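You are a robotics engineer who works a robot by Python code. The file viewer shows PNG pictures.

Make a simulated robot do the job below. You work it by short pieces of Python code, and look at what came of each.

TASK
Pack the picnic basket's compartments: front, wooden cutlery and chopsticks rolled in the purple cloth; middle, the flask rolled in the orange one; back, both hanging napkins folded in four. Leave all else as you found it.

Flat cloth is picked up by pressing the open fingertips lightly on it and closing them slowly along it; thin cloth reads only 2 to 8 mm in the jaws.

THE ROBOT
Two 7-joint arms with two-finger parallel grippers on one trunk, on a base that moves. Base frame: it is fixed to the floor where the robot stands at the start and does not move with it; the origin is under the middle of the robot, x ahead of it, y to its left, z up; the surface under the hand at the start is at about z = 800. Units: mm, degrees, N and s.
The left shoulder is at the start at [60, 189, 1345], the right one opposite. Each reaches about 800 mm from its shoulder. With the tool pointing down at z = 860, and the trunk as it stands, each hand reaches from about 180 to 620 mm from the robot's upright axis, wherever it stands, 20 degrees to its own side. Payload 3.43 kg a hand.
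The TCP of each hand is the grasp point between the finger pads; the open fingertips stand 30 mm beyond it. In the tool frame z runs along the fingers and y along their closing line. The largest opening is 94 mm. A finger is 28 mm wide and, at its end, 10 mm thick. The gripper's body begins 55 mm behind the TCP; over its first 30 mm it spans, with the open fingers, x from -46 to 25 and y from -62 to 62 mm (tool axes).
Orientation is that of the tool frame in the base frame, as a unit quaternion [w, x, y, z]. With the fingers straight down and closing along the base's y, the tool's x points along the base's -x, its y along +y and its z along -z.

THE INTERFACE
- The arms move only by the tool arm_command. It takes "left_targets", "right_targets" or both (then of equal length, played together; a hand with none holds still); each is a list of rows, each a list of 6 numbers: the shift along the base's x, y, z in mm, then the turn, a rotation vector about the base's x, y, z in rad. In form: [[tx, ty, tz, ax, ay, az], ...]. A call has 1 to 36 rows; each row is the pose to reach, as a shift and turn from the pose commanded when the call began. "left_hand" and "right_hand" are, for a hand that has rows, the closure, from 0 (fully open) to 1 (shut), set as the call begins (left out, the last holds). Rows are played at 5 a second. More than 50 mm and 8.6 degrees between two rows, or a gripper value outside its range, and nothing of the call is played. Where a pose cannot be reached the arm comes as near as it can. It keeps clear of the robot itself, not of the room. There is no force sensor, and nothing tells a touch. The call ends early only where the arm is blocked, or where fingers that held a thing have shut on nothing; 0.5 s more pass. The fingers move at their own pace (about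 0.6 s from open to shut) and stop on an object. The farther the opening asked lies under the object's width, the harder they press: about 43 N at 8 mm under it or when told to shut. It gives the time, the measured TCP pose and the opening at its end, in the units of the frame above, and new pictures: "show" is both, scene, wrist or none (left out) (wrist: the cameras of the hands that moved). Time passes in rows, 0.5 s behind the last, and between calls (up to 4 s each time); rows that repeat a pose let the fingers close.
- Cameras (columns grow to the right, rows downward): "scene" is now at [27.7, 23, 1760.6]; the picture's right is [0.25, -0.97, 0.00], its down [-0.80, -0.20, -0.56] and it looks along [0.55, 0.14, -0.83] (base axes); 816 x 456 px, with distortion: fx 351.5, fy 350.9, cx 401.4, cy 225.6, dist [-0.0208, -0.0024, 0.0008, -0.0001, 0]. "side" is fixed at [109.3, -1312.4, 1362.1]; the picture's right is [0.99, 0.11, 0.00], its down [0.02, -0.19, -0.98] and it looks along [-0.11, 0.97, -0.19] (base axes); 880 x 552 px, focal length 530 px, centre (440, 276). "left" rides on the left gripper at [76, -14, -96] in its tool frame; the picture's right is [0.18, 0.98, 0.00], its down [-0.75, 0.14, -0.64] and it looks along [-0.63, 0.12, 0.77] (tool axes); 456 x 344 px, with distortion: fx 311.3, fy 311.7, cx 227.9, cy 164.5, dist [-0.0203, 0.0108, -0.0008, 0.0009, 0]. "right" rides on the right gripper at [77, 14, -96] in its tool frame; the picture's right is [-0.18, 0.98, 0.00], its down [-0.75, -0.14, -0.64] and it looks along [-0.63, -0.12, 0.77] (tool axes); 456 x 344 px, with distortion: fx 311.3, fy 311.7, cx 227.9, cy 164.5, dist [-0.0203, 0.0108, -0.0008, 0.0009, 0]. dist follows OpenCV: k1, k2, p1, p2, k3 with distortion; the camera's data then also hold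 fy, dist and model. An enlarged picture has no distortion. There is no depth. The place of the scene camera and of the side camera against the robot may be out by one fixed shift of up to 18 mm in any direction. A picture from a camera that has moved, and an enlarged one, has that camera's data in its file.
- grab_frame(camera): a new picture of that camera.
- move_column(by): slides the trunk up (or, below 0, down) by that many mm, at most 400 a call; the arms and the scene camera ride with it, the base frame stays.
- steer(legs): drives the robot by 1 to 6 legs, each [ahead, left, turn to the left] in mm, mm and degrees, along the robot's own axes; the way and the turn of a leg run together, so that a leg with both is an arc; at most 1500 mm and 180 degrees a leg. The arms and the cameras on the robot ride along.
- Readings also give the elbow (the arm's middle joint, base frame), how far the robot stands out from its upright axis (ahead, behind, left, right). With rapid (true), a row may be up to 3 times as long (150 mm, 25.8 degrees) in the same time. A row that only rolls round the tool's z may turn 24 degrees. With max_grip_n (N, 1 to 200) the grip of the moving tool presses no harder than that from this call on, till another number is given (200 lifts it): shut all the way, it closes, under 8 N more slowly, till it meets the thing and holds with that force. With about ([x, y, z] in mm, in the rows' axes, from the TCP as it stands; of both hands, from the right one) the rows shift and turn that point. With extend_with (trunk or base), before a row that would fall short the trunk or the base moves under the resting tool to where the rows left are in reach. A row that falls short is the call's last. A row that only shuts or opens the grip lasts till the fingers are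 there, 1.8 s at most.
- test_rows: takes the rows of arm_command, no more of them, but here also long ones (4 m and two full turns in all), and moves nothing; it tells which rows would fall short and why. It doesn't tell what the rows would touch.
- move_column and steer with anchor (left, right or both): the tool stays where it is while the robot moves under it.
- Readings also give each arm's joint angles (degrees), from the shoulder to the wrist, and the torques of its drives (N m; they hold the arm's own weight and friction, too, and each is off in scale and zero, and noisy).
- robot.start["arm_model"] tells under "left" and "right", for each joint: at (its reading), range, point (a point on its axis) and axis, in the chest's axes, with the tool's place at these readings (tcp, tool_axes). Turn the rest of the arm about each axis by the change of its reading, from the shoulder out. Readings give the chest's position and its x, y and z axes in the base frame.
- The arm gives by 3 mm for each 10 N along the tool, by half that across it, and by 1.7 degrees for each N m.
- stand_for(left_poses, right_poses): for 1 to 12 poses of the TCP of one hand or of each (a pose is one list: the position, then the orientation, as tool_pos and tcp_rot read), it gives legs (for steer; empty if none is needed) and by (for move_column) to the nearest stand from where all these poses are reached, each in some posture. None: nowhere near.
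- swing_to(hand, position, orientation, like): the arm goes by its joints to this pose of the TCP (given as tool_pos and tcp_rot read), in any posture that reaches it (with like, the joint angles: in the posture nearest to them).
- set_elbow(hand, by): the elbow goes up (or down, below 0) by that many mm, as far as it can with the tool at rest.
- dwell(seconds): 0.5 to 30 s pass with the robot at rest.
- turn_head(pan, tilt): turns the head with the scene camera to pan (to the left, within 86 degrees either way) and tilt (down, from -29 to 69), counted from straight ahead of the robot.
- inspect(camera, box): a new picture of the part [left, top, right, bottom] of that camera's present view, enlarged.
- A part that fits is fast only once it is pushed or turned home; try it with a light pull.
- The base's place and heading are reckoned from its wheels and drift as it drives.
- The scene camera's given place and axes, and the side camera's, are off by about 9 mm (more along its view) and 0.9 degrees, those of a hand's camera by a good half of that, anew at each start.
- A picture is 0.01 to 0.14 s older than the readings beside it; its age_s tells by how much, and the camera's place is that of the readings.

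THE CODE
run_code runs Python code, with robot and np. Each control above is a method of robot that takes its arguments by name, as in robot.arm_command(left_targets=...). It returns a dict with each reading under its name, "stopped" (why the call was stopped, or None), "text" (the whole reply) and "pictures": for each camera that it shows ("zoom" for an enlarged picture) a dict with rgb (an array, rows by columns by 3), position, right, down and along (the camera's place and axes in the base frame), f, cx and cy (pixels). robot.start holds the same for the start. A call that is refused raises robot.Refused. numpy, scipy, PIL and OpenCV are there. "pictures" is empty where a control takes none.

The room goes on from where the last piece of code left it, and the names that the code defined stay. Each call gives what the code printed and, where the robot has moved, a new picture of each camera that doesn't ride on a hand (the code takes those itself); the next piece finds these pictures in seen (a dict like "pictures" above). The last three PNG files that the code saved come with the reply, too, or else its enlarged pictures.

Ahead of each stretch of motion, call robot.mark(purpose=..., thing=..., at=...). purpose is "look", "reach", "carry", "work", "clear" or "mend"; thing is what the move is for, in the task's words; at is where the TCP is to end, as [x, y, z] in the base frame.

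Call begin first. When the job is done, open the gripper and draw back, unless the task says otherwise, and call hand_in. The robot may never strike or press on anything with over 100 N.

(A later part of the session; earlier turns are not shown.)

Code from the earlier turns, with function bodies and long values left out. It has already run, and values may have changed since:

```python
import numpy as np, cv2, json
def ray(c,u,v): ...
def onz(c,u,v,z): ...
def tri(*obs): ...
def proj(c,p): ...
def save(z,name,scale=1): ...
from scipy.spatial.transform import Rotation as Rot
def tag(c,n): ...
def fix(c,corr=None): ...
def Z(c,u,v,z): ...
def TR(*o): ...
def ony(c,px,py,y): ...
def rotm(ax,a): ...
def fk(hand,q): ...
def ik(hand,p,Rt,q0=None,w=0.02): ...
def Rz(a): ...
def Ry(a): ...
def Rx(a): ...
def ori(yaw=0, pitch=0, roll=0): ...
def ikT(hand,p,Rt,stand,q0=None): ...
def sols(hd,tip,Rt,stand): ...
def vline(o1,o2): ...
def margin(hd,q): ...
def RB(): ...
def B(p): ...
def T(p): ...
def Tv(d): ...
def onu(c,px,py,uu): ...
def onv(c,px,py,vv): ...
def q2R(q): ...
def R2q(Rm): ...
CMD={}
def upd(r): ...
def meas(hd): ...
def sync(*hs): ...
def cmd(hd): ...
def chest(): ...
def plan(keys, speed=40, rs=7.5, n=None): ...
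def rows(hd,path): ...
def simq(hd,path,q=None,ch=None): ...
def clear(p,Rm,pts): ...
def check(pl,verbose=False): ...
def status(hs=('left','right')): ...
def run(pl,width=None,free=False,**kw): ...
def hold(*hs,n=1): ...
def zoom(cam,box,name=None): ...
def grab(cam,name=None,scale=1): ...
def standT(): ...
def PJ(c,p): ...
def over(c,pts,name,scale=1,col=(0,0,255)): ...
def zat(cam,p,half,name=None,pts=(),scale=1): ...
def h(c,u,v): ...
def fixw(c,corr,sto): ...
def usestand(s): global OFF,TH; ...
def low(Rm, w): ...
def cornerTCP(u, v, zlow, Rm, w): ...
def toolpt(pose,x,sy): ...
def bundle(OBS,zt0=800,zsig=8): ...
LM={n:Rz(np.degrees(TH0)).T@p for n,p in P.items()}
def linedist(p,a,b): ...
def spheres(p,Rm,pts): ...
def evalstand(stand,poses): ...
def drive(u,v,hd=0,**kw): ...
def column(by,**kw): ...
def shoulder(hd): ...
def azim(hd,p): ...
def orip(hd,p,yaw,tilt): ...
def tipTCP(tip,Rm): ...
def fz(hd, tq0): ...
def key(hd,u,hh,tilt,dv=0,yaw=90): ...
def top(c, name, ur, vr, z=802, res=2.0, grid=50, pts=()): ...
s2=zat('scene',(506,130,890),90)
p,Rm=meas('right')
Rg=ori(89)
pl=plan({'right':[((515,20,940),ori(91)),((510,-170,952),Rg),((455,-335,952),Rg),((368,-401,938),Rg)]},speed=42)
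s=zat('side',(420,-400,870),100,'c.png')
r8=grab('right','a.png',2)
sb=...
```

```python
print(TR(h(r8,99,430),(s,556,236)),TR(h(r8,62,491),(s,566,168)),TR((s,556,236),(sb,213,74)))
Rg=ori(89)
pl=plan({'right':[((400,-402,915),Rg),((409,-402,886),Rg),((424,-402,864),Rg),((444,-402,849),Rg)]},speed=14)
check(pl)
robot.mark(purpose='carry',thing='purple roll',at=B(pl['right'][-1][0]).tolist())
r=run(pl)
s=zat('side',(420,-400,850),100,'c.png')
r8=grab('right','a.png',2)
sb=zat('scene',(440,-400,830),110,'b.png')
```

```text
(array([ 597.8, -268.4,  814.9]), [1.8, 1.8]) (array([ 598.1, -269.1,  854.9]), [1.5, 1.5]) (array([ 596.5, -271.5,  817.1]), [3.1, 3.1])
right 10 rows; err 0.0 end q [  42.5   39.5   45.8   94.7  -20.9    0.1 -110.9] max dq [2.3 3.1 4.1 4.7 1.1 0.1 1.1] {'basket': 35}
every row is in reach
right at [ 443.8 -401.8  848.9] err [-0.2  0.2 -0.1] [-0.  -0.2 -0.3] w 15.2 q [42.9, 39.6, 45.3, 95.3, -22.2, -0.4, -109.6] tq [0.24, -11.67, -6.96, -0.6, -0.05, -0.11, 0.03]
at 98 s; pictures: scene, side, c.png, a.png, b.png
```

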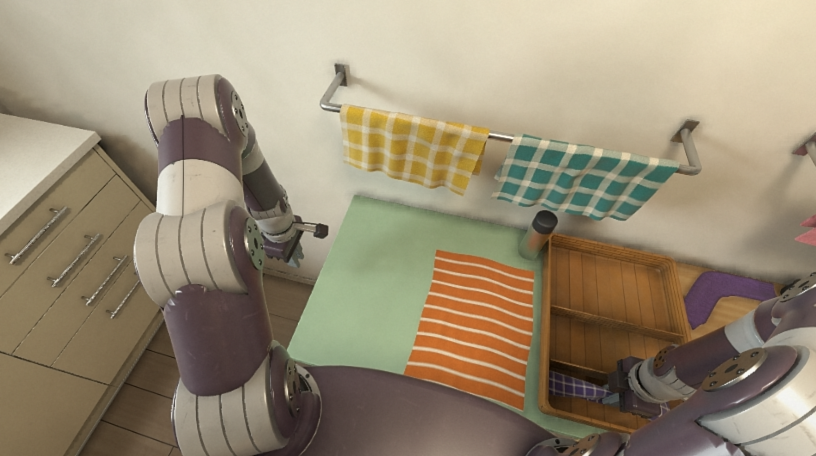

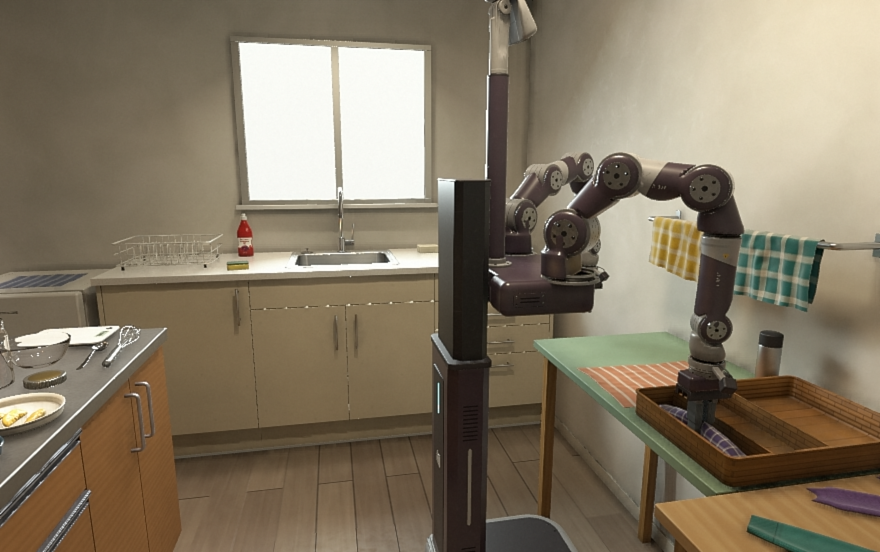

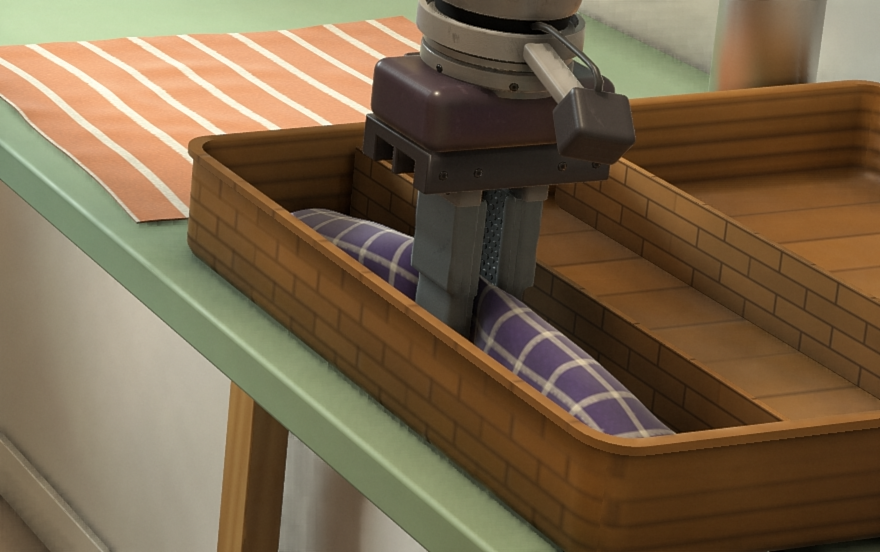

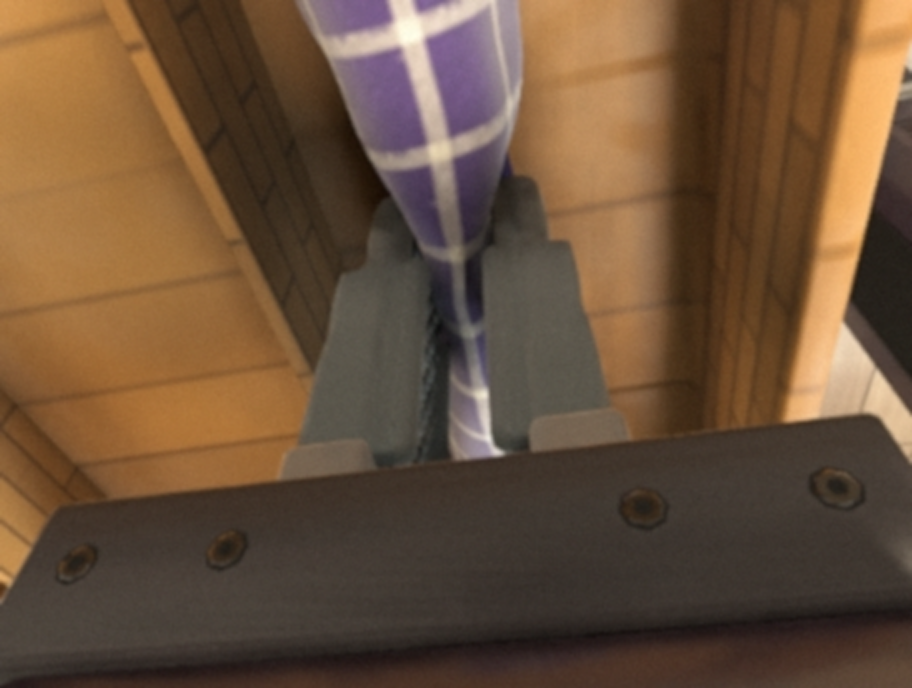

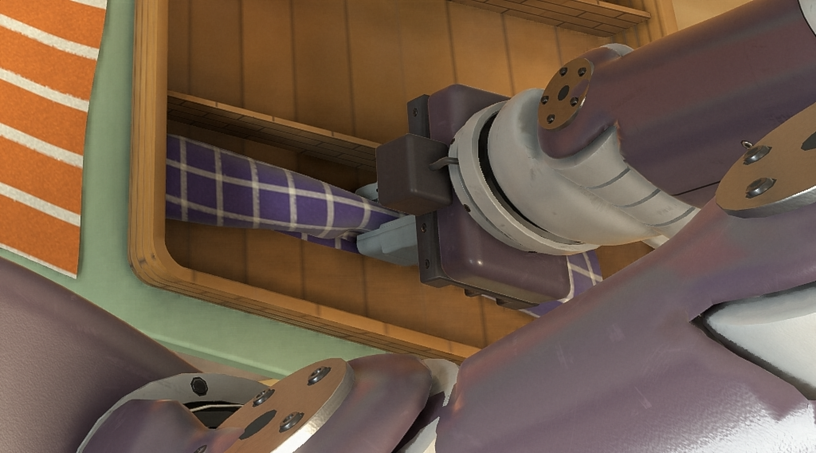

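```python
p,Rm=cmd('right')
r=run({'right':[(p+[-1,0,-2],Rm),(p+[-2,0,-4],Rm)]})
p,Rm=cmd('right')
pl=plan({'right':[(p+[-1,0,20],Rm),(p+[0,2,62],Rm),((470,-340,945),ori(80))]},speed=24)
pl={'right':[(p+[-1,0,0],Rm)]*2+pl['right']}
check(pl)
robot.mark(purpose='clear',thing='purple roll',at=B(pl['right'][-1][0]).tolist())
r=run(pl,width={'right':28},free=True)
s=zat('side',(420,-400,850),100,'c.png')
r8=grab('right','a.png',2)
sb=zat('scene',(440,-400,830),110,'b.png')
```

```text
right at [ 441.3 -401.8  844.8] err [-0.7  0.2 -0.2] [ 0.1 -0.2 -0.3] w 15.2 q [43.2, 39.4, 47.1, 94.0, -22.4, -0.6, -109.9] tq [0.21, -11.72, -6.1, -0.8, 0.03, 0.17, -0.02]
right 9 rows; err 0.0 end q [ 29.6  39.8  10.3 129.8 -11.    0.1 -98.9] max dq [ 4.6  1.5 10.5  9.1  3.5  0.6  3.4] {'basket': 31}
every row is in reach
right at [ 469.1 -339.4  944.9] err [-0.9  0.6 -0.1] [-0.2  0.   0.2] w 28.1 q [29.7, 35.9, 16.7, 126.6, -12.1, 0.6, -98.0] tq [0.1, -10.66, -6.6, -0.75, 0.06, -0.02, -0.01]
at 102 s; pictures: scene, side, c.png, a.png, b.png
```

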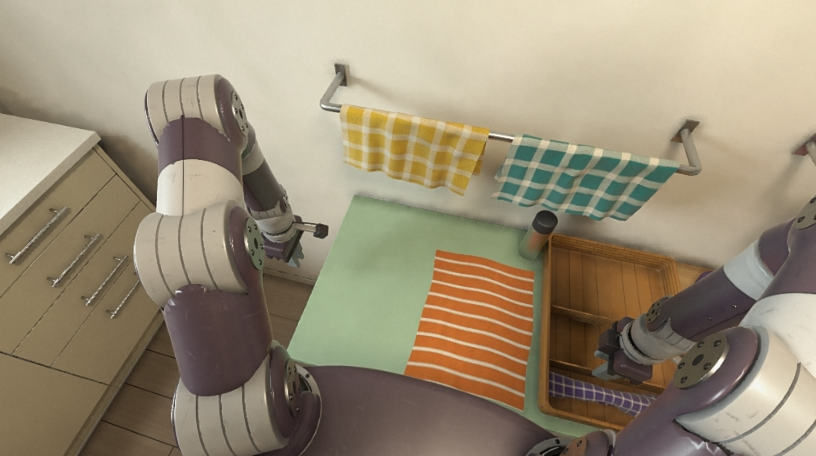

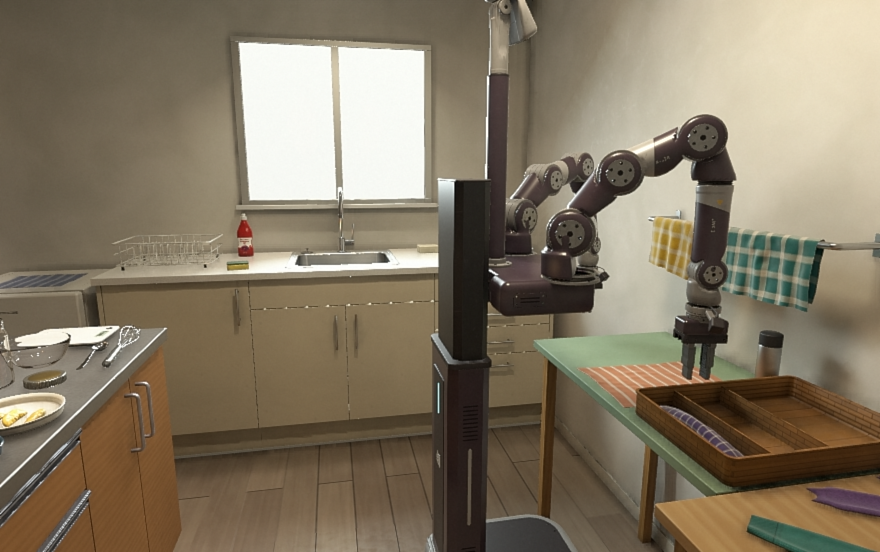

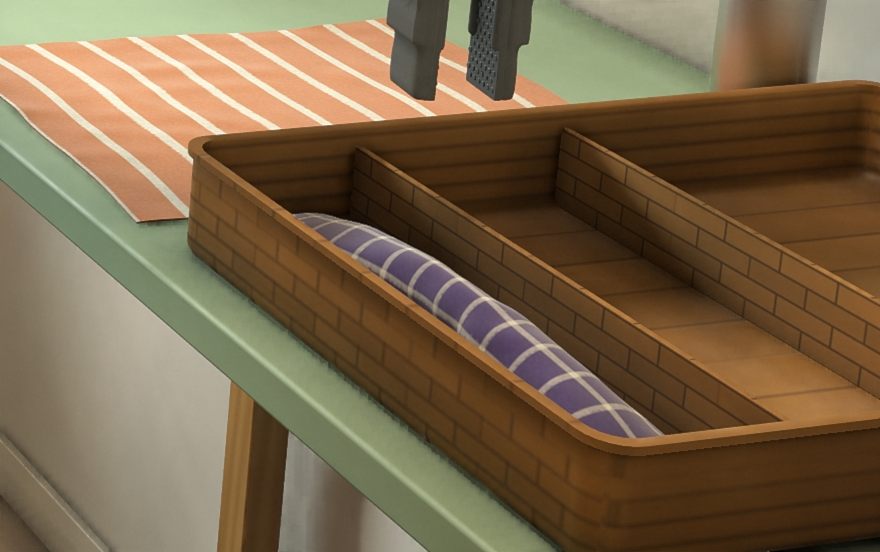

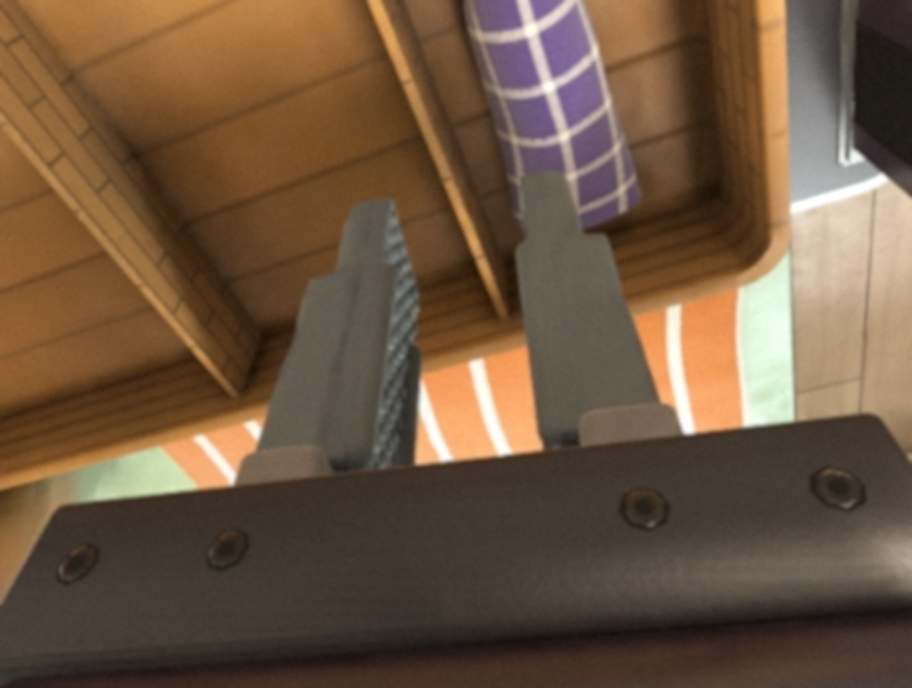

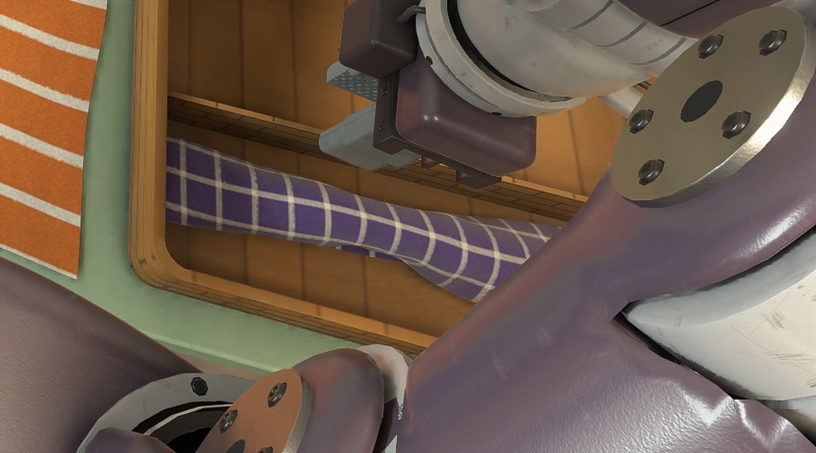

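```python
robot.mark(purpose='reach',thing='flask',at=B((756,-211,900)).tolist())
drive(140,-90)
status()
s3=zat('scene',(620,-120,830),170,'a.png',[LM[k] for k in('ofl','onl','onr','tfl','tnl','flasktop','d1L','d2L','yfr','tfl2')]+[(600,-551,851),(476,-551,851)])
```

```text
None stand (array([138.9, -90.6]), np.float64(-0.46787457328309756))
left at [528.  263.3 900.4] err [0. 0. 0.] [0. 0. 0.] w 12.9 q [27.3, 48.8, 15.7, 104.4, -0.8, 10.9, 63.6] tq [-0.32, -10.99, -5.86, -2.0, 0.11, 0.04, -0.11]
right at [ 443.8 -420.9  944.7] err [0. 0. 0.] [0. 0. 0.] w 28.1 q [29.7, 36.2, 16.3, 126.7, -12.1, 0.5, -98.1] tq [-0.5, -11.69, -6.12, -1.25, -0.02, 0.11, 0.05]
at 103 s; pictures: scene, side, a.png
```

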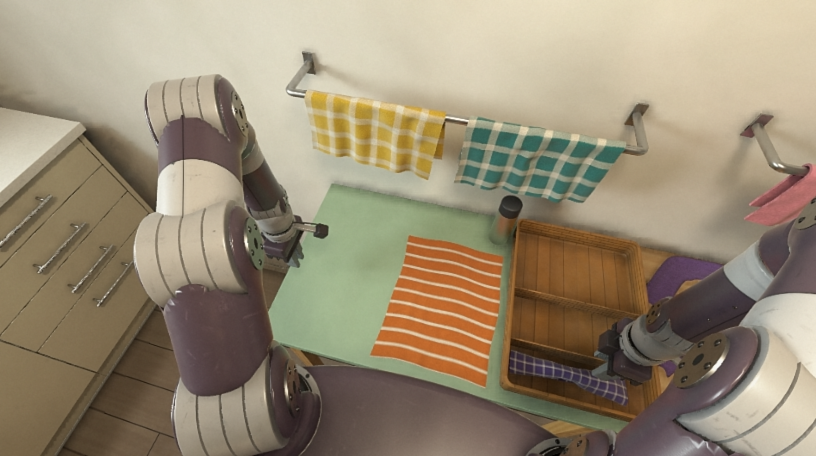

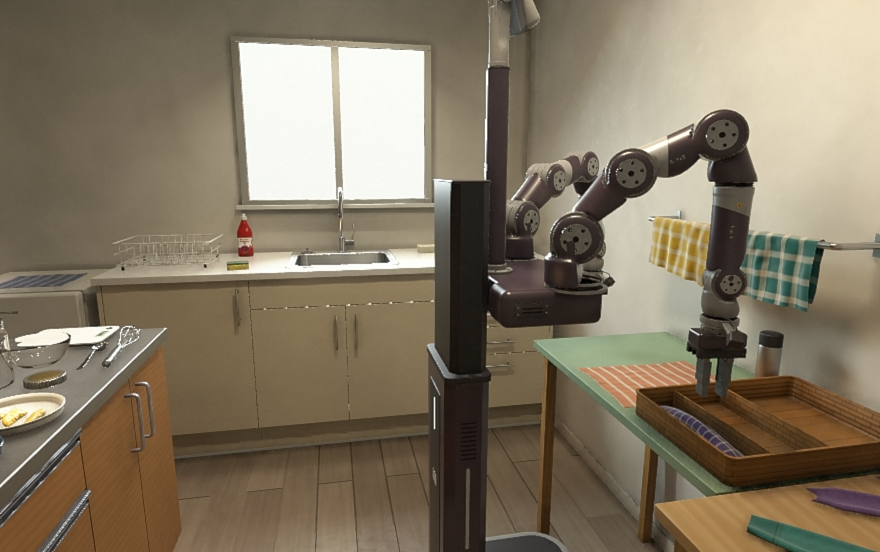

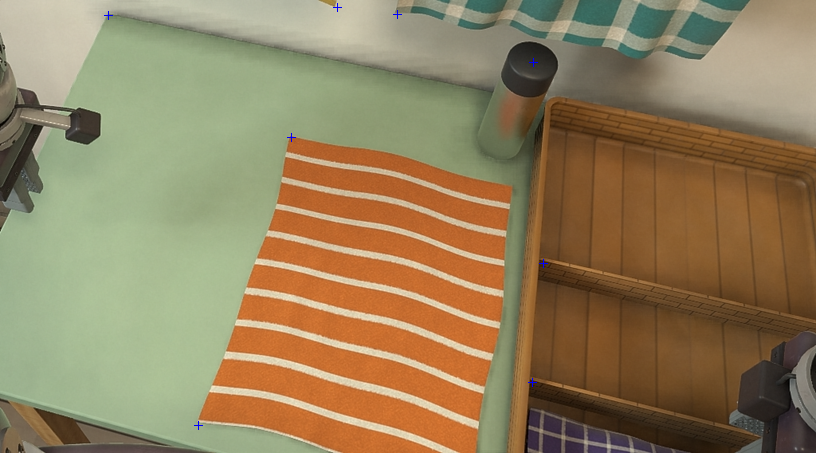

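```python
top(s3,'a.png',(340,850),(-270,100),802,1.6,20)
FL=np.array([768,-211,897.])
Rg=ori(6,65);tg=FL-14*Rg[:,2]
pre=tg-75*np.array([np.cos(np.radians(6)),np.sin(np.radians(6)),0])+[0,0,12]
pl=plan({'right':[((540,-320,945),ori(45,25)),((635,-235,925),ori(12,58)),(pre,Rg)]},speed=38)
check(pl,True)
q=simq('right',pl['right'])[-1][0]
Rp=ori(90,-25)
sv=dict(CMD);CMD['right']=(B(tg),RB()@Rg)
for mid in ([ori(35,45),ori(70,5)],):
    pl2=plan({'right':[(tg+[-15,0,25],Rg),((660,-170,945),mid[0]),((560,-100,930),mid[1]),((515,-70,880),Rp),((515,-70,845),Rp)]},speed=36)
    for (p,Rm),x in zip(pl2['right'],simq('right',pl2['right'],q)):
        up=Rm@Rg.T@[0,0,1];c=p+14*Rm[:,2];print(p,x[0],round(x[1],1),'bottom',c-97*up,'top',c+60*up)
CMD.update(sv)
```

```text
right 15 rows; err 0.3 end q [ -8.3  77.6  -5.8 119.3   1.9 -76.2   0.4] max dq [ 4.7 14.  24.9 12.9 45.3  9.  49.6] {'basket': 3}
    [ 453.  -410.7  944.8] [ 28.5  50.2  -8.6 139.6 -57.4  -2.7 -48.5] 0.3
    [ 469.5 -392.6  944.9] [ 26.8  51.8 -11.1 139.7 -80.3  -6.6 -18.1] 0.1
    [ 485.8 -375.1  944.9] [ 25.1  52.4 -11.4 138.9 -79.9 -10.8 -10.9] 0.0
    [ 501.9 -358.2  945. ] [ 23.5  53.2 -11.3 138.2 -75.7 -15.   -7.7] 0.0
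    [ 517.8 -341.9  945. ] [ 21.9  54.  -11.2 137.5 -70.4 -19.3  -5.5] 0.0
    [ 533.5 -326.4  945. ] [ 20.2  54.9 -10.9 136.9 -64.7 -23.7  -3.6] 0.0
    [ 548.5 -311.5  944.8] [ 18.4  55.9 -10.  137.1 -54.7 -29.6  -6.9] 0.0
    [ 561.6 -297.3  943.4] [ 16.1  57.2  -8.5 137.7 -43.9 -37.4 -11.5] 0.0
    [ 573.9 -283.5  940.9] [ 13.4  59.2  -7.  137.9 -35.4 -46.2 -13.3] 0.0
    [ 586.4 -270.3  937.6] [ 10.   61.8  -5.5 137.3 -28.2 -55.1 -12.8] 0.0
    [ 600.6 -257.5  933.6] [  6.   64.9  -4.4 135.7 -21.5 -63.5 -10.5] 0.0
    [ 617.5 -245.2  929.1] [  1.5  68.3  -3.7 132.9 -14.7 -70.6  -6.8] 0.0
    [ 638.6 -233.3  924.2] [ -3.2  71.9  -3.9 128.7  -7.4 -75.4  -2.5] 0.0
    [ 665.6 -224.4  918.3] [ -6.8  75.6  -5.  122.9  -1.2 -76.4  -0.4] 0.0
    [ 680.8 -220.2  914.9] [ -8.3  77.6  -5.8 119.3   1.9 -76.2   0.4] 0.0
every row is in reach
[ 745.4 -212.3  922.5] [ -8.1  79.3 -10.5 108.6   1.9 -62.5  -0.1] 0.0 bottom [ 758.  -211.   819.5] top [ 758.  -211.   976.5]
[ 727.8 -210.6  933. ] [ -6.7  75.1  -9.9 113.9  -3.6 -61.2  -0.7] 0.0 bottom [ 735.3 -210.4  829.6] top [ 742.9 -207.2  986.4]
[ 710.5 -203.6  938.5] [ -5.4  71.6  -9.8 117.7 -10.5 -57.4  -1.3] 0.0 bottom [ 710.9 -205.7  834.8] top [ 728.7 -197.1  990.5]
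[ 693.5 -193.1  942.1] [ -4.9  68.7 -10.  120.4 -17.  -52.9  -1.3] 0.0 bottom [ 687.1 -198.2  838.8] top [ 714.4 -183.3  992.7]
[ 677.  -181.5  944.3] [ -4.9  66.4 -10.4 122.2 -23.7 -47.9  -0.3] 0.0 bottom [ 664.3 -190.2  841.7] top [ 700.1 -168.1  993. ]
[ 661.3 -170.8  945. ] [ -5.   64.6 -10.9 123.1 -31.3 -42.7   2.1] 0.0 bottom [ 642.7 -183.7  843.8] top [ 686.1 -153.6  991.7]
[ 646.  -161.2  944.7] [ -6.9  62.7 -11.4 124.1 -34.3 -36.1   1.9] 0.0 bottom [ 622.8 -183.3  846.1] top [ 671.9 -138.6  988.4]
[ 630.8 -151.   943.7] [ -9.3  61.1 -12.  124.5 -37.4 -29.3   2.5] 0.0 bottom [ 604.  -182.7  848.7] top [ 657.2 -123.1  983.8]
[ 616.  -140.5  942.1] [-12.1  60.1 -12.6 124.4 -42.  -22.5   5.1] 0.0 bottom [ 586.5 -181.8  851.7] top [ 642.1 -107.5  978.3]
[ 601.6 -130.1  940. ] [-15.1  59.5 -13.1 123.5 -50.9 -15.7  12.2] 0.0 bottom [ 570.6 -180.6  854.9] top [626.9 -92.3 971.9]
[ 587.9 -120.   937.4] [-18.3  59.1 -13.1 121.9 -72.1  -9.9  31.7] 0.0 bottom [ 556.5 -179.5  858.5] top [611.7 -77.9 964.7]
[ 575.  -110.6  934.4] [ -21.4   59.2  -12.8  119.5 -120.1   -7.9   78. ] 0.1 bottom [ 544.3 -178.5  862.3] top [596.8 -64.6 956.8]
[ 563.2 -102.2  931. ] [ -24.4   60.2  -13.1  116.8 -159.   -11.9  115.1] 0.0 bottom [ 534.2 -177.9  866.4] top [582.3 -53.  948.5]
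[551.8 -94.4 926.9] [ -26.4   60.6  -12.3  116.7 -164.   -12.9  117.7] 21.0 bottom [ 526.7 -178.   870.8] top [567.6 -42.6 938.9]
[539.5 -86.2 920.4] [ -28.5   61.7  -12.3  118.1 -164.   -11.8  115.7] 48.8 bottom [ 519.5 -176.8  874. ] top [551.9 -32.4 926.5]
[528.1 -78.7 911.2] [ -30.6   63.4  -12.3  119.2 -164.   -10.5  113.9] 76.4 bottom [ 513.8 -174.7  875. ] top [536.7 -23.8 911.4]
[519.3 -72.9 899. ] [ -32.6   65.6  -12.3  119.6 -164.    -9.   111.9] 104.0 bottom [ 511.3 -173.   873.4] top [524.1 -17.8 893.3]
[515.1 -70.1 883.6] [ -33.9   68.4  -12.3  119.6 -164.    -7.3  109.3] 132.1 bottom [ 513.7 -172.7  868.7] top [515.9 -15.8 872. ]
[515.  -70.  861.3] [ -34.2   72.   -12.3  117.7 -164.    -5.8  108.7] 136.2 bottom [ 515.  -172.9  848.6] top [515.  -15.9 848.6]
[515. -70. 845.] [ -34.3   74.5  -12.3  115.9 -164.    -5.   108.8] 134.9 bottom [ 515.  -172.9  832.3] top [515.  -15.9 832.3]
at 103 s; pictures: scene, side, a.png
```

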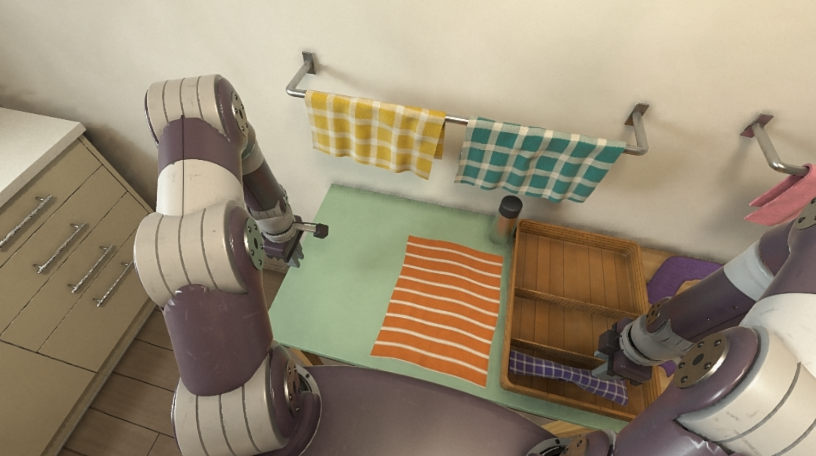

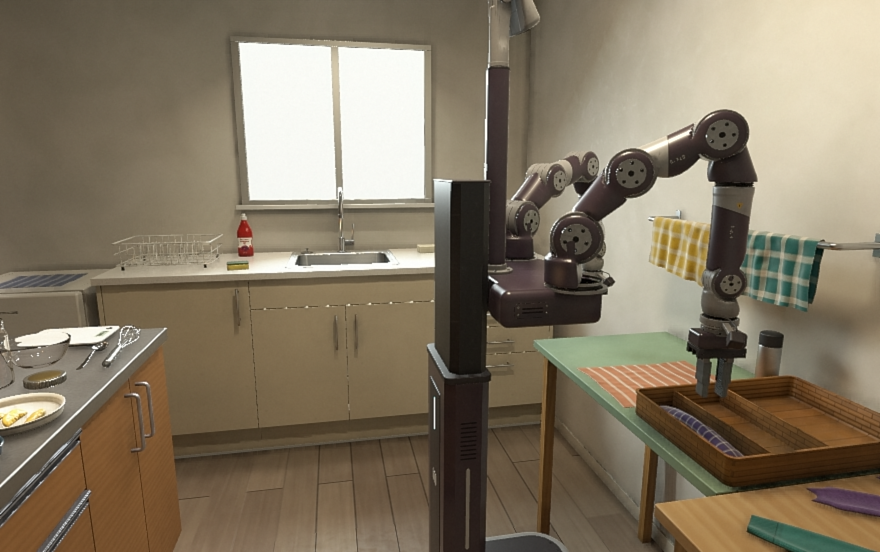

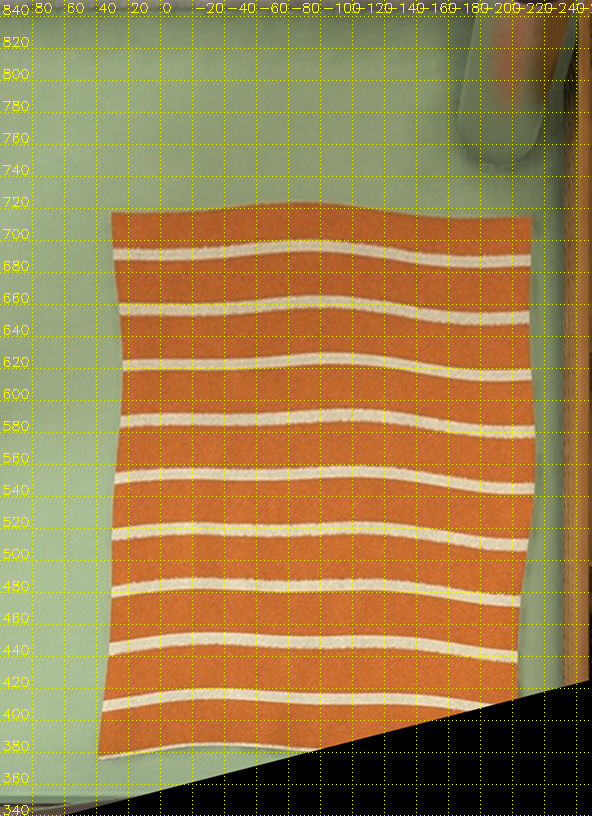

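```python
Rg=ori(4,65);tg=FL-14*Rg[:,2]
pre=tg-70*np.array([np.cos(np.radians(4)),np.sin(np.radians(4)),0])+[0,0,12]
pl=plan({'right':[((535,-335,955),orip('right',(535,-335),45,22)),((630,-240,935),orip('right',(630,-240),12,55)),(pre,Rg)]},speed=38)
check(pl,True)
q=simq('right',pl['right'])[-1][0]
Rp=ori(-90,-25)
sv=dict(CMD);CMD['right']=(B(tg),RB()@Rg)
fin=np.array([515,-117.5,832.5])-14*Rp[:,2]
pl2=plan({'right':[(tg+[-15,0,25],Rg),((655,-185,940),Rx(30)@ori(0,52)),((560,-135,905),Rx(70)@ori(0,65)@Rot.from_rotvec([0,0,0]).as_matrix()),(fin+[0,0,30],Rp),(fin,Rp)]},speed=36)
from scipy.spatial.transform import Slerp
sl=Slerp([0,1],Rot.from_matrix([Rg,Rp]))
pl2=plan({'right':[(tg+[-15,0,25],Rg),((660,-190,940),sl(.33).as_matrix()),((565,-145,915),sl(.7).as_matrix()),(fin+[0,0,30],Rp),(fin,Rp)]},speed=36)
for (p,Rm),x in zip(pl2['right'],simq('right',pl2['right'],q)):
    up=Rm@Rg.T@[0,0,1];c=p+14*Rm[:,2];print(p,x[0],round(x[1],1),'bottom',c-97*up,'top',c+60*up,{k:int(v) for k,v in clear(p,Rm,x[2]).items() if v<40 and k!='flask'})
CMD.update(sv)
```

```text
right 15 rows; err 0.0 end q [-10.   68.7  11.3 108.6   5.4 -73.6   0.9] max dq [ 4.5  5.8 10.7  7.   9.7  7.4 14.9] {'basket': 7}
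    [ 453.3 -412.1  946.8] [ 28.   42.    5.6 133.3 -21.8  -3.2 -83.2] 0.0
    [ 470.4 -396.3  950. ] [ 24.9  42.2   4.3 135.1 -22.1  -7.8 -73.6] 0.0
    [ 487.2 -380.6  952.3] [ 21.4  41.8   4.8 135.8 -17.7 -12.5 -68.2] 0.0
    [ 503.6 -365.1  953.9] [ 17.6  41.6   5.5 136.1 -12.2 -17.4 -63.5] 0.0
    [ 519.7 -349.8  954.7] [ 13.3  41.9   6.2 136.   -6.2 -22.3 -58.8] 0.0
    [ 535.3 -334.7  955. ] [  8.8  42.5   6.9 135.6  -0.2 -27.  -53.9] 0.0
    [ 549.5 -319.8  954.4] [  7.6  43.6   7.6 135.1  -4.9 -32.8 -43.3] 0.0
    [ 562.1 -305.   952.8] [  6.   45.2   8.8 134.4  -7.1 -39.7 -35.1] 0.0
    [ 574.2 -290.4  950.3] [  4.1  47.2  10.2 133.3  -7.4 -47.1 -28.1] 0.0
    [ 586.9 -276.   946.9] [  1.7  49.8  11.6 131.5  -6.5 -54.5 -21.8] 0.0
    [ 601.5 -261.6  942.7] [ -1.   52.8  12.8 128.8  -4.6 -61.3 -15.7] 0.0
    [ 619.2 -247.4  937.8] [ -4.1  56.3  13.4 125.   -1.8 -67.   -9.6] 0.0
    [ 642.6 -233.3  931.1] [ -7.1  60.7  13.3 119.6   1.5 -71.4  -4.2] 0.0
    [ 670.6 -222.3  920.6] [ -9.1  65.9  12.1 112.6   4.1 -73.2  -0.7] 0.0
    [ 685.5 -216.8  914.9] [-10.   68.7  11.3 108.6   5.4 -73.6   0.9] 0.0
every row is in reach
[ 744.8 -211.9  923.4] [ -9.2  70.8   6.   99.8   5.1 -61.6  -0.3] 0.0 bottom [ 757.5 -211.   820.4] top [ 757.5 -211.   977.4] {'basket': 17}
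[ 727.9 -211.2  931.5] [-10.5  66.9   6.6 104.5   8.1 -59.8   3.4] 0.0 bottom [ 734.7 -205.2  828.2] top [ 743.7 -214.1  984.7] {'basket': 35}
[ 712.4 -208.4  935.2] [-12.3  63.6   6.6 108.   11.9 -55.7   8.2] 0.0 bottom [ 711.9 -195.2  832.4] top [ 731.9 -216.5  986.6] {}
[ 697.8 -204.   937.7] [-13.9  60.8   6.4 110.7  15.4 -50.9  13. ] 0.0 bottom [ 690.6 -183.1  836.4] top [ 720.3 -217.4  986.7] {}
[ 683.4 -198.7  939.2] [-15.4  58.4   5.9 112.8  18.4 -45.6  17.7] 0.0 bottom [ 670.3 -169.7  840.5] top [ 708.3 -217.4  985.2] {}
[ 668.7 -193.1  939.9] [-16.6  56.3   5.5 114.5  20.9 -40.2  22.5] 0.0 bottom [ 650.7 -155.8  844.9] top [ 695.5 -217.1  982.3] {}
[ 653.2 -187.5  939.8] [-17.5  54.4   5.1 116.   22.6 -34.8  27.6] 0.0 bottom [ 631.2 -141.9  849.3] top [ 681.1 -216.6  978.1] {}
[ 636.7 -180.6  937.8] [-18.4  53.    5.  117.1  23.4 -29.7  33.5] 0.0 bottom [ 611.7 -126.6  852.9] top [ 664.9 -214.4  971.7] {}
[ 619.7 -172.4  934.2] [-19.2  51.9   5.1 117.9  22.7 -24.9  40.7] 0.0 bottom [ 592.8 -110.5  855.5] top [ 647.5 -210.8  963.2] {}
[ 602.8 -163.9  929.4] [-19.8  51.1   5.6 118.2  19.7 -20.5  50. ] 0.0 bottom [575.2 -94.3 857.6] top [ 629.5 -206.3  953.3] {}
[ 586.7 -155.6  923.9] [-20.1  50.6   6.4 118.2  12.6 -16.6  62.9] 0.0 bottom [559.5 -78.9 859.6] top [ 611.6 -201.6  942.6] {}
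[ 572.  -148.3  918.1] [-19.9  50.9   6.3 118.4  -0.5 -13.7  81.4] 0.0 bottom [546.4 -65.1 861.7] top [ 594.5 -197.3  931.4] {}
[ 559.  -142.3  912.5] [-19.2  53.3   3.  120.2 -19.6 -12.7 105.3] 0.0 bottom [536.  -53.5 864.3] top [ 578.4 -193.8  920.5] {}
[ 545.2 -136.3  907.2] [-18.4  56.1  -0.8 122.6 -38.4 -13.8 128.5] 0.0 bottom [525.9 -42.6 867.3] top [ 560.9 -189.5  910. ] {}
[ 531.9 -130.6  900.9] [-17.4  58.6  -3.  123.9 -52.1 -16.6 146.4] 0.0 bottom [517.3 -32.9 869.4] top [ 543.5 -184.9  898.8] {}
[ 521.4 -126.1  892.6] [-16.   61.2  -4.1 124.  -61.4 -20.3 159.5] 0.0 bottom [512.3 -25.5 869.2] top [ 528.3 -180.8  885.7] {}
[ 515.5 -123.6  880.8] [-14.   64.6  -4.6 122.5 -68.7 -24.3 169.8] 0.0 bottom [512.9 -21.1 865.2] top [ 517.5 -178.   869.6] {}
[ 515.  -123.4  862.3] [-13.   68.3  -4.3 119.7 -69.7 -26.1 171.6] 0.0 bottom [515.  -20.5 849.6] top [ 515.  -177.5  849.6] {}
[ 515.  -123.4  845.2] [-13.   71.2  -3.8 117.4 -67.8 -26.4 169.5] 0.0 bottom [515.  -20.5 832.5] top [ 515.  -177.5  832.5] {}
at 103 s; pictures: scene, side
```

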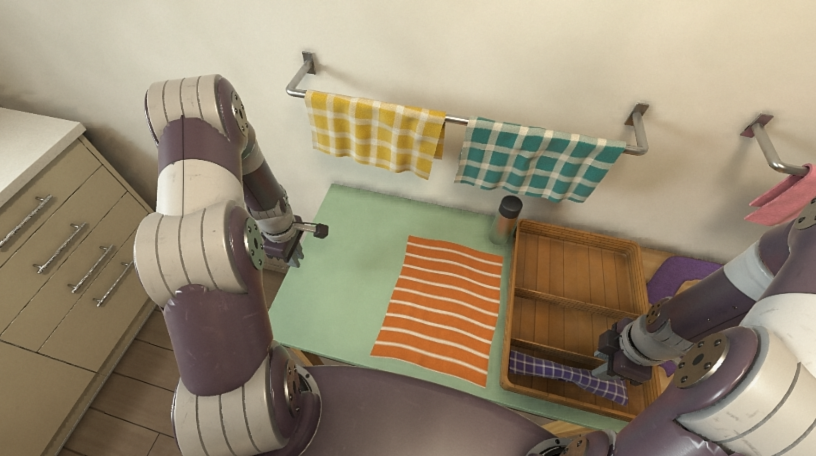

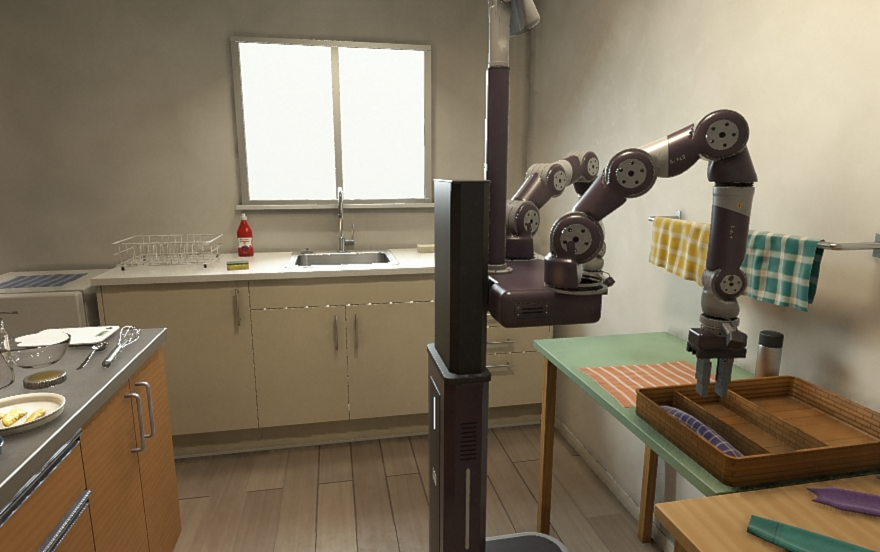

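```python
Rg=ori(4,65);tg=FL-17*Rg[:,2]
pre=tg-66*np.array([np.cos(np.radians(4)),np.sin(np.radians(4)),0])+[0,0,14]
pl=plan({'right':[((535,-325,958),orip('right',(535,-325),45,22)),((625,-225,945),orip('right',(625,-225),12,54)),(pre,Rg)],
 'left':[((500,225,900),ori(45)),((470,185,900),ori(-5)),((455,160,900),ori(-35))]},speed=38)
check(pl)
r=run(pl,width={'right':82,'left':30},free=True)
r8=grab('right','a.png',2)
s=zat('side',(720,-211,890),80,'c.png')
```

```text
right 18 rows; err 0.0 end q [-10.   68.6  10.3 109.5   5.4 -73.4   0.9] max dq [ 4.4  5.9 11.   6.8  9.8  6.6 14.7] {'basket': 10}
left 18 rows; err 0.0 end q [ 14.4  39.9  26.3 121.3  -0.1  -7.5 -49. ] max dq [1.1 1.1 1.7 1.7 3.8 1.3 8.7] {}
every row is in reach
right at [ 686.2 -216.7  918.3] err [-0.5 -0.   0.1] [-0.1  0.2  0.1] w 82.1 q [-9.8, 67.4, 12.2, 108.9, 5.2, -73.3, 0.8] tq [0.14, -15.2, -6.92, -0.94, 0.01, -1.0, 0.03]
left at [454.9 159.8 900. ] err [-0.1 -0.2  0. ] [0.  0.  0.2] w 30.0 q [14.3, 22.8, 52.5, 104.6, -32.5, 0.0, -16.3] tq [-0.61, -8.25, -4.96, -1.11, 0.11, 0.1, -0.02]
at 107 s; pictures: scene, side, a.png, c.png
```

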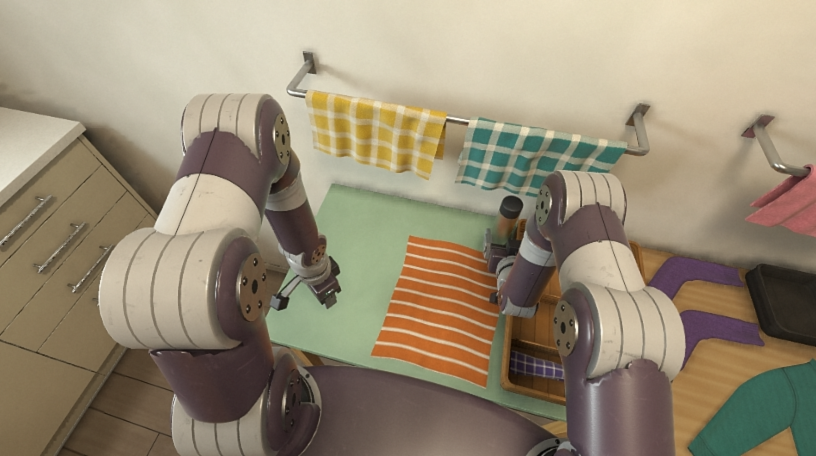

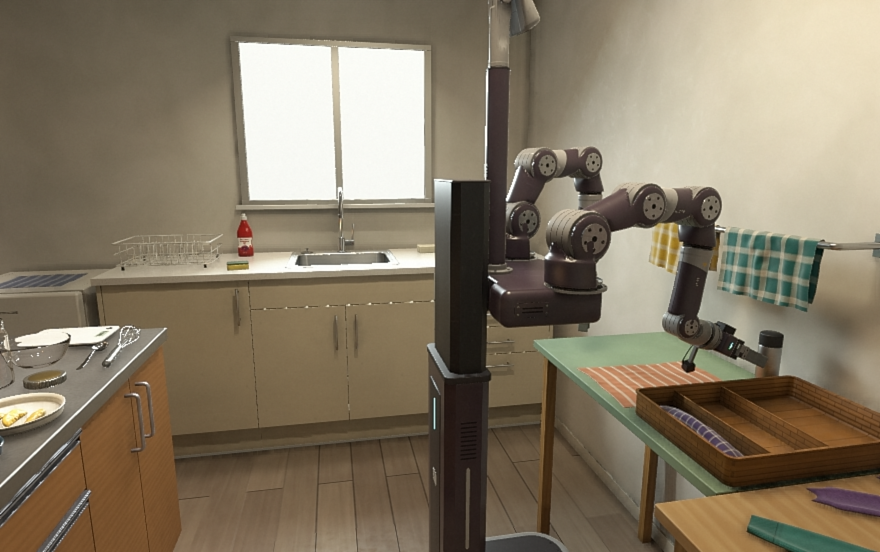

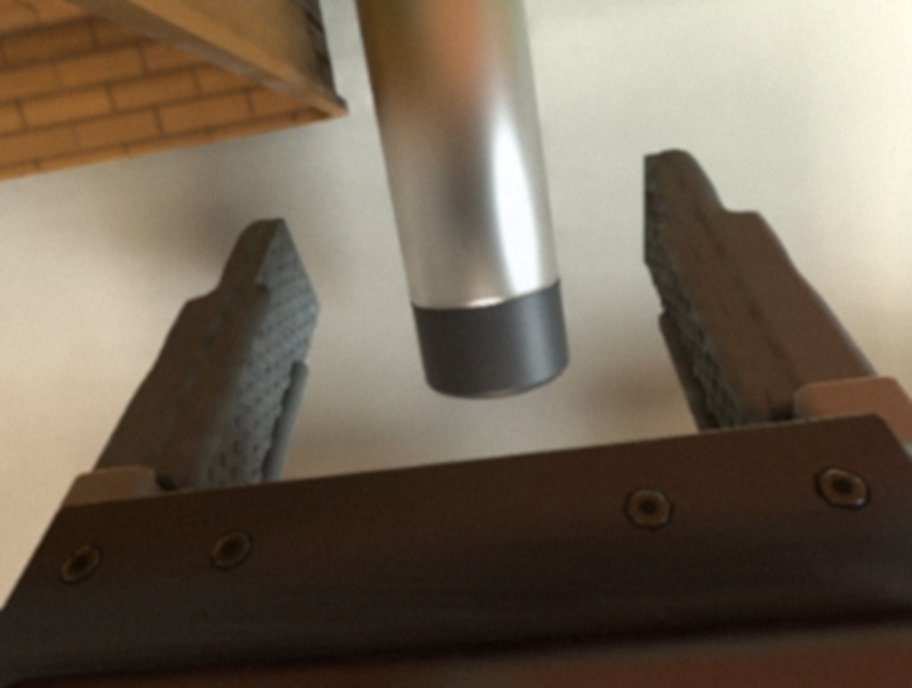

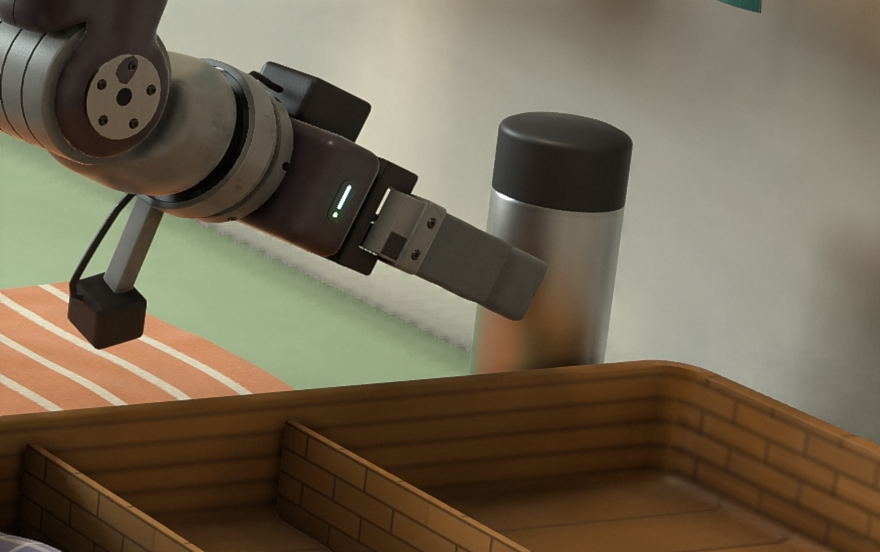

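```python
def az(c,x,y):
    o,d=ray(fix(c),x,y);d=Tv(d);return T(o),np.arctan2(d[1],d[0])
for a,b in [((413,305),(559,280)),((358,2),(523,2)),((388,170),(544,150))]:
    o,a1=az(*h(r8,*a));o,a2=az(*h(r8,*b));half=abs(a1-a2)/2;m=(a1+a2)/2
    print([ (o[:2]+R_/np.sin(half)*np.array([np.cos(m),np.sin(m)])).round(1) for R_ in(26,27)])
o1,b1=az(s,493,188);o1,b2=az(s,626,205);print('dia',abs(b1-b2)*np.linalg.norm(o1[:2]-[768,-211]))
p,Rm=meas('right');t=p+Rm@np.array([14,-51,30]);print(t,onv(s,522,321,t[1]))
```

```text
[array([ 780.5, -212.6]), array([ 788.8, -212.7])]
[array([ 782.5, -212.6]), array([ 790.9, -212.7])]
[array([ 778.5, -212.4]), array([ 786.7, -212.4])]
dia 51.71382943575454
[ 711.  -266.1  893. ] [ 711.4 -266.1  889.8]
at 107 s; pictures: none, as the robot has not moved
```

```python
FL=np.array([772,-212.5,898.]);tg=FL-17*Rg[:,2]
pl=plan({'right':[(tg,Rg)]},speed=20);check(pl)
robot.mark(purpose='reach',thing='flask',at=B(tg).tolist())
r=run(pl)
r=run(hold('right',n=4),width={'right':0},max_grip_n=35)
r8=grab('right','a.png',2)
s=zat('side',(720,-211,890),80,'c.png')
```

```text
right 5 rows; err 0.0 end q [ -8.6  74.5   5.8  94.5   4.6 -59.8  -0.5] max dq [0.4 1.9 1.7 3.8 0.3 3.5 0.3] {'teal': 57, 'flask': 21, 'basket': 3, 'table': 53}
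every row is in reach
right at [ 756.6 -213.2  904.2] err [-0.   0.4 -1. ] [-0.  -0.3  0. ] w 82.1 q [-8.6, 74.2, 6.7, 94.2, 4.5, -60.4, -0.5] tq [0.04, -16.1, -8.33, -2.58, -0.07, -1.01, 0.04]
right at [ 756.6 -213.6  904.7] err [-0.1 -0.  -0.5] [ 0. -0.  0.] w 51.3 q [-8.6, 74.0, 6.7, 94.3, 4.6, -60.1, -0.5] tq [-0.27, -16.34, -8.22, -2.65, -0.07, -1.12, 0.04]
at 111 s; pictures: scene, side, a.png, c.png
```

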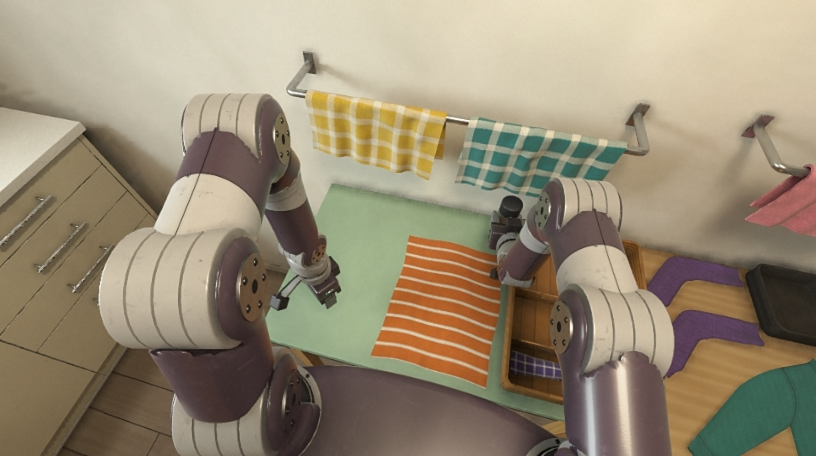

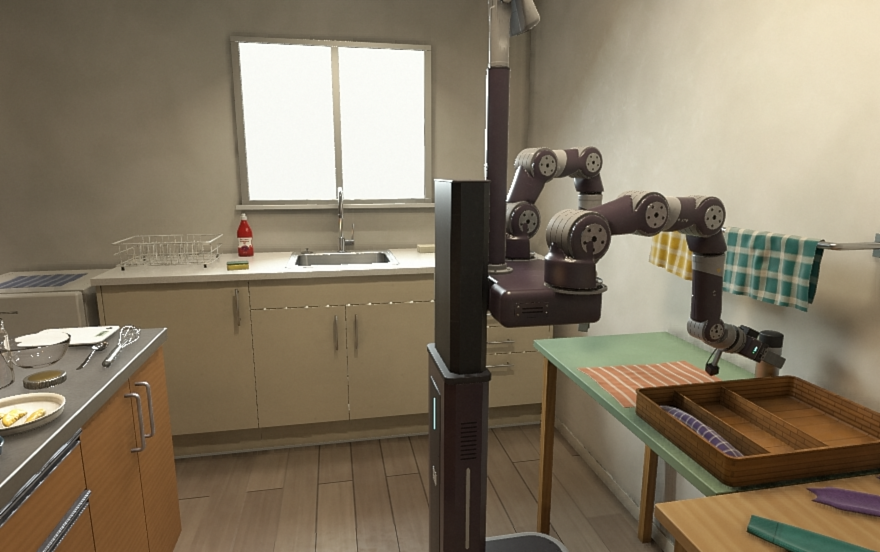

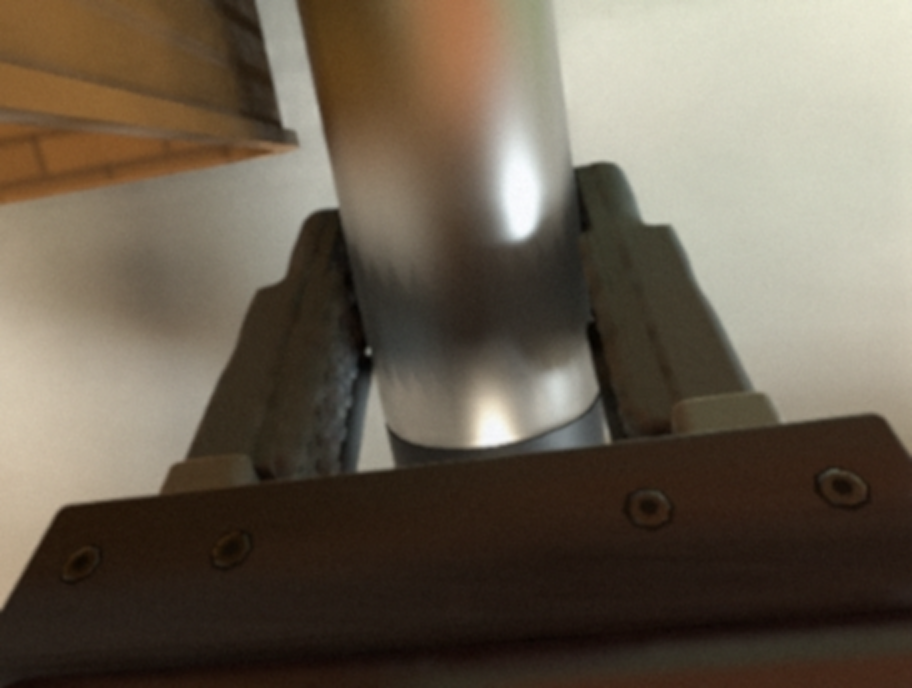

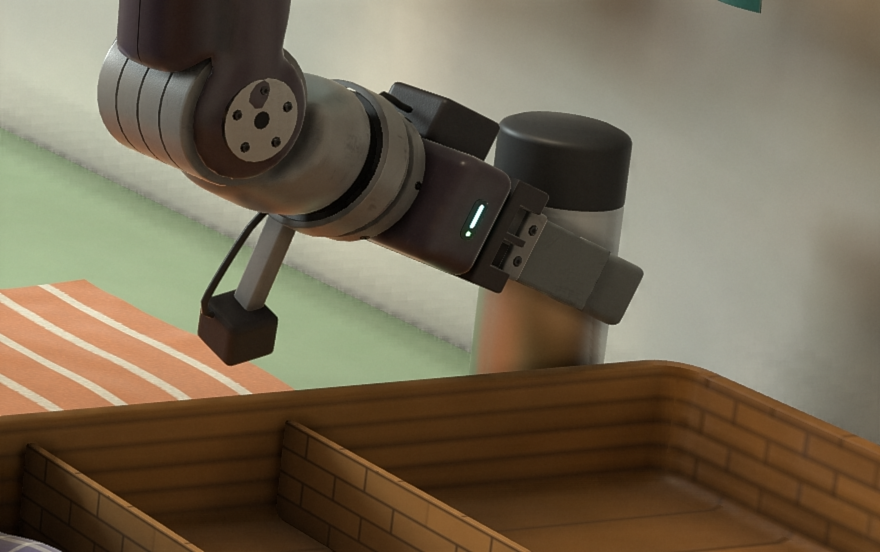

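```python
p,Rm=cmd('right')
Rp=Ry(-7)@ori(-91,-25)
fin=np.array([521,-115.5,834.5])-17*Rp[:,2]
sl=Slerp([0,1],Rot.from_matrix([Rg,Rp]))
pl=plan({'right':[(p+[-12,2,24],Rg),((660,-188,940),sl(.33).as_matrix()),((570,-145,915),sl(.7).as_matrix()),(fin+[0,0,30],Rp),(fin,Rp)]},speed=34)
check(pl)
robot.mark(purpose='carry',thing='flask',at=B(fin).tolist())
r=run(pl)
r8=grab('right','a.png',2)
s=zat('side',(520,-100,840),80,'c.png')
s2=zat('scene',(520,-100,830),110,'b.png')
```

```text
right 19 rows; err 0.0 end q [-14.   66.5   4.1 117.6 -48.3 -30.8 149.8] max dq [ 1.9  4.   1.3  4.3 11.2  4.5 15.8] {'teal': 39, 'flask': 29, 'basket': 18}
every row is in reach
right at [ 518.9 -122.5  849.4] err [-0.1  0.2 -0.4] [-0.4  0.3 -0.1] w 51.3 q [-14.1, 64.5, 7.6, 115.7, -48.7, -30.3, 150.5] tq [-0.17, -15.25, -6.75, -0.2, -0.12, -0.74, 0.09]
at 115 s; pictures: scene, side, a.png, c.png, b.png
```

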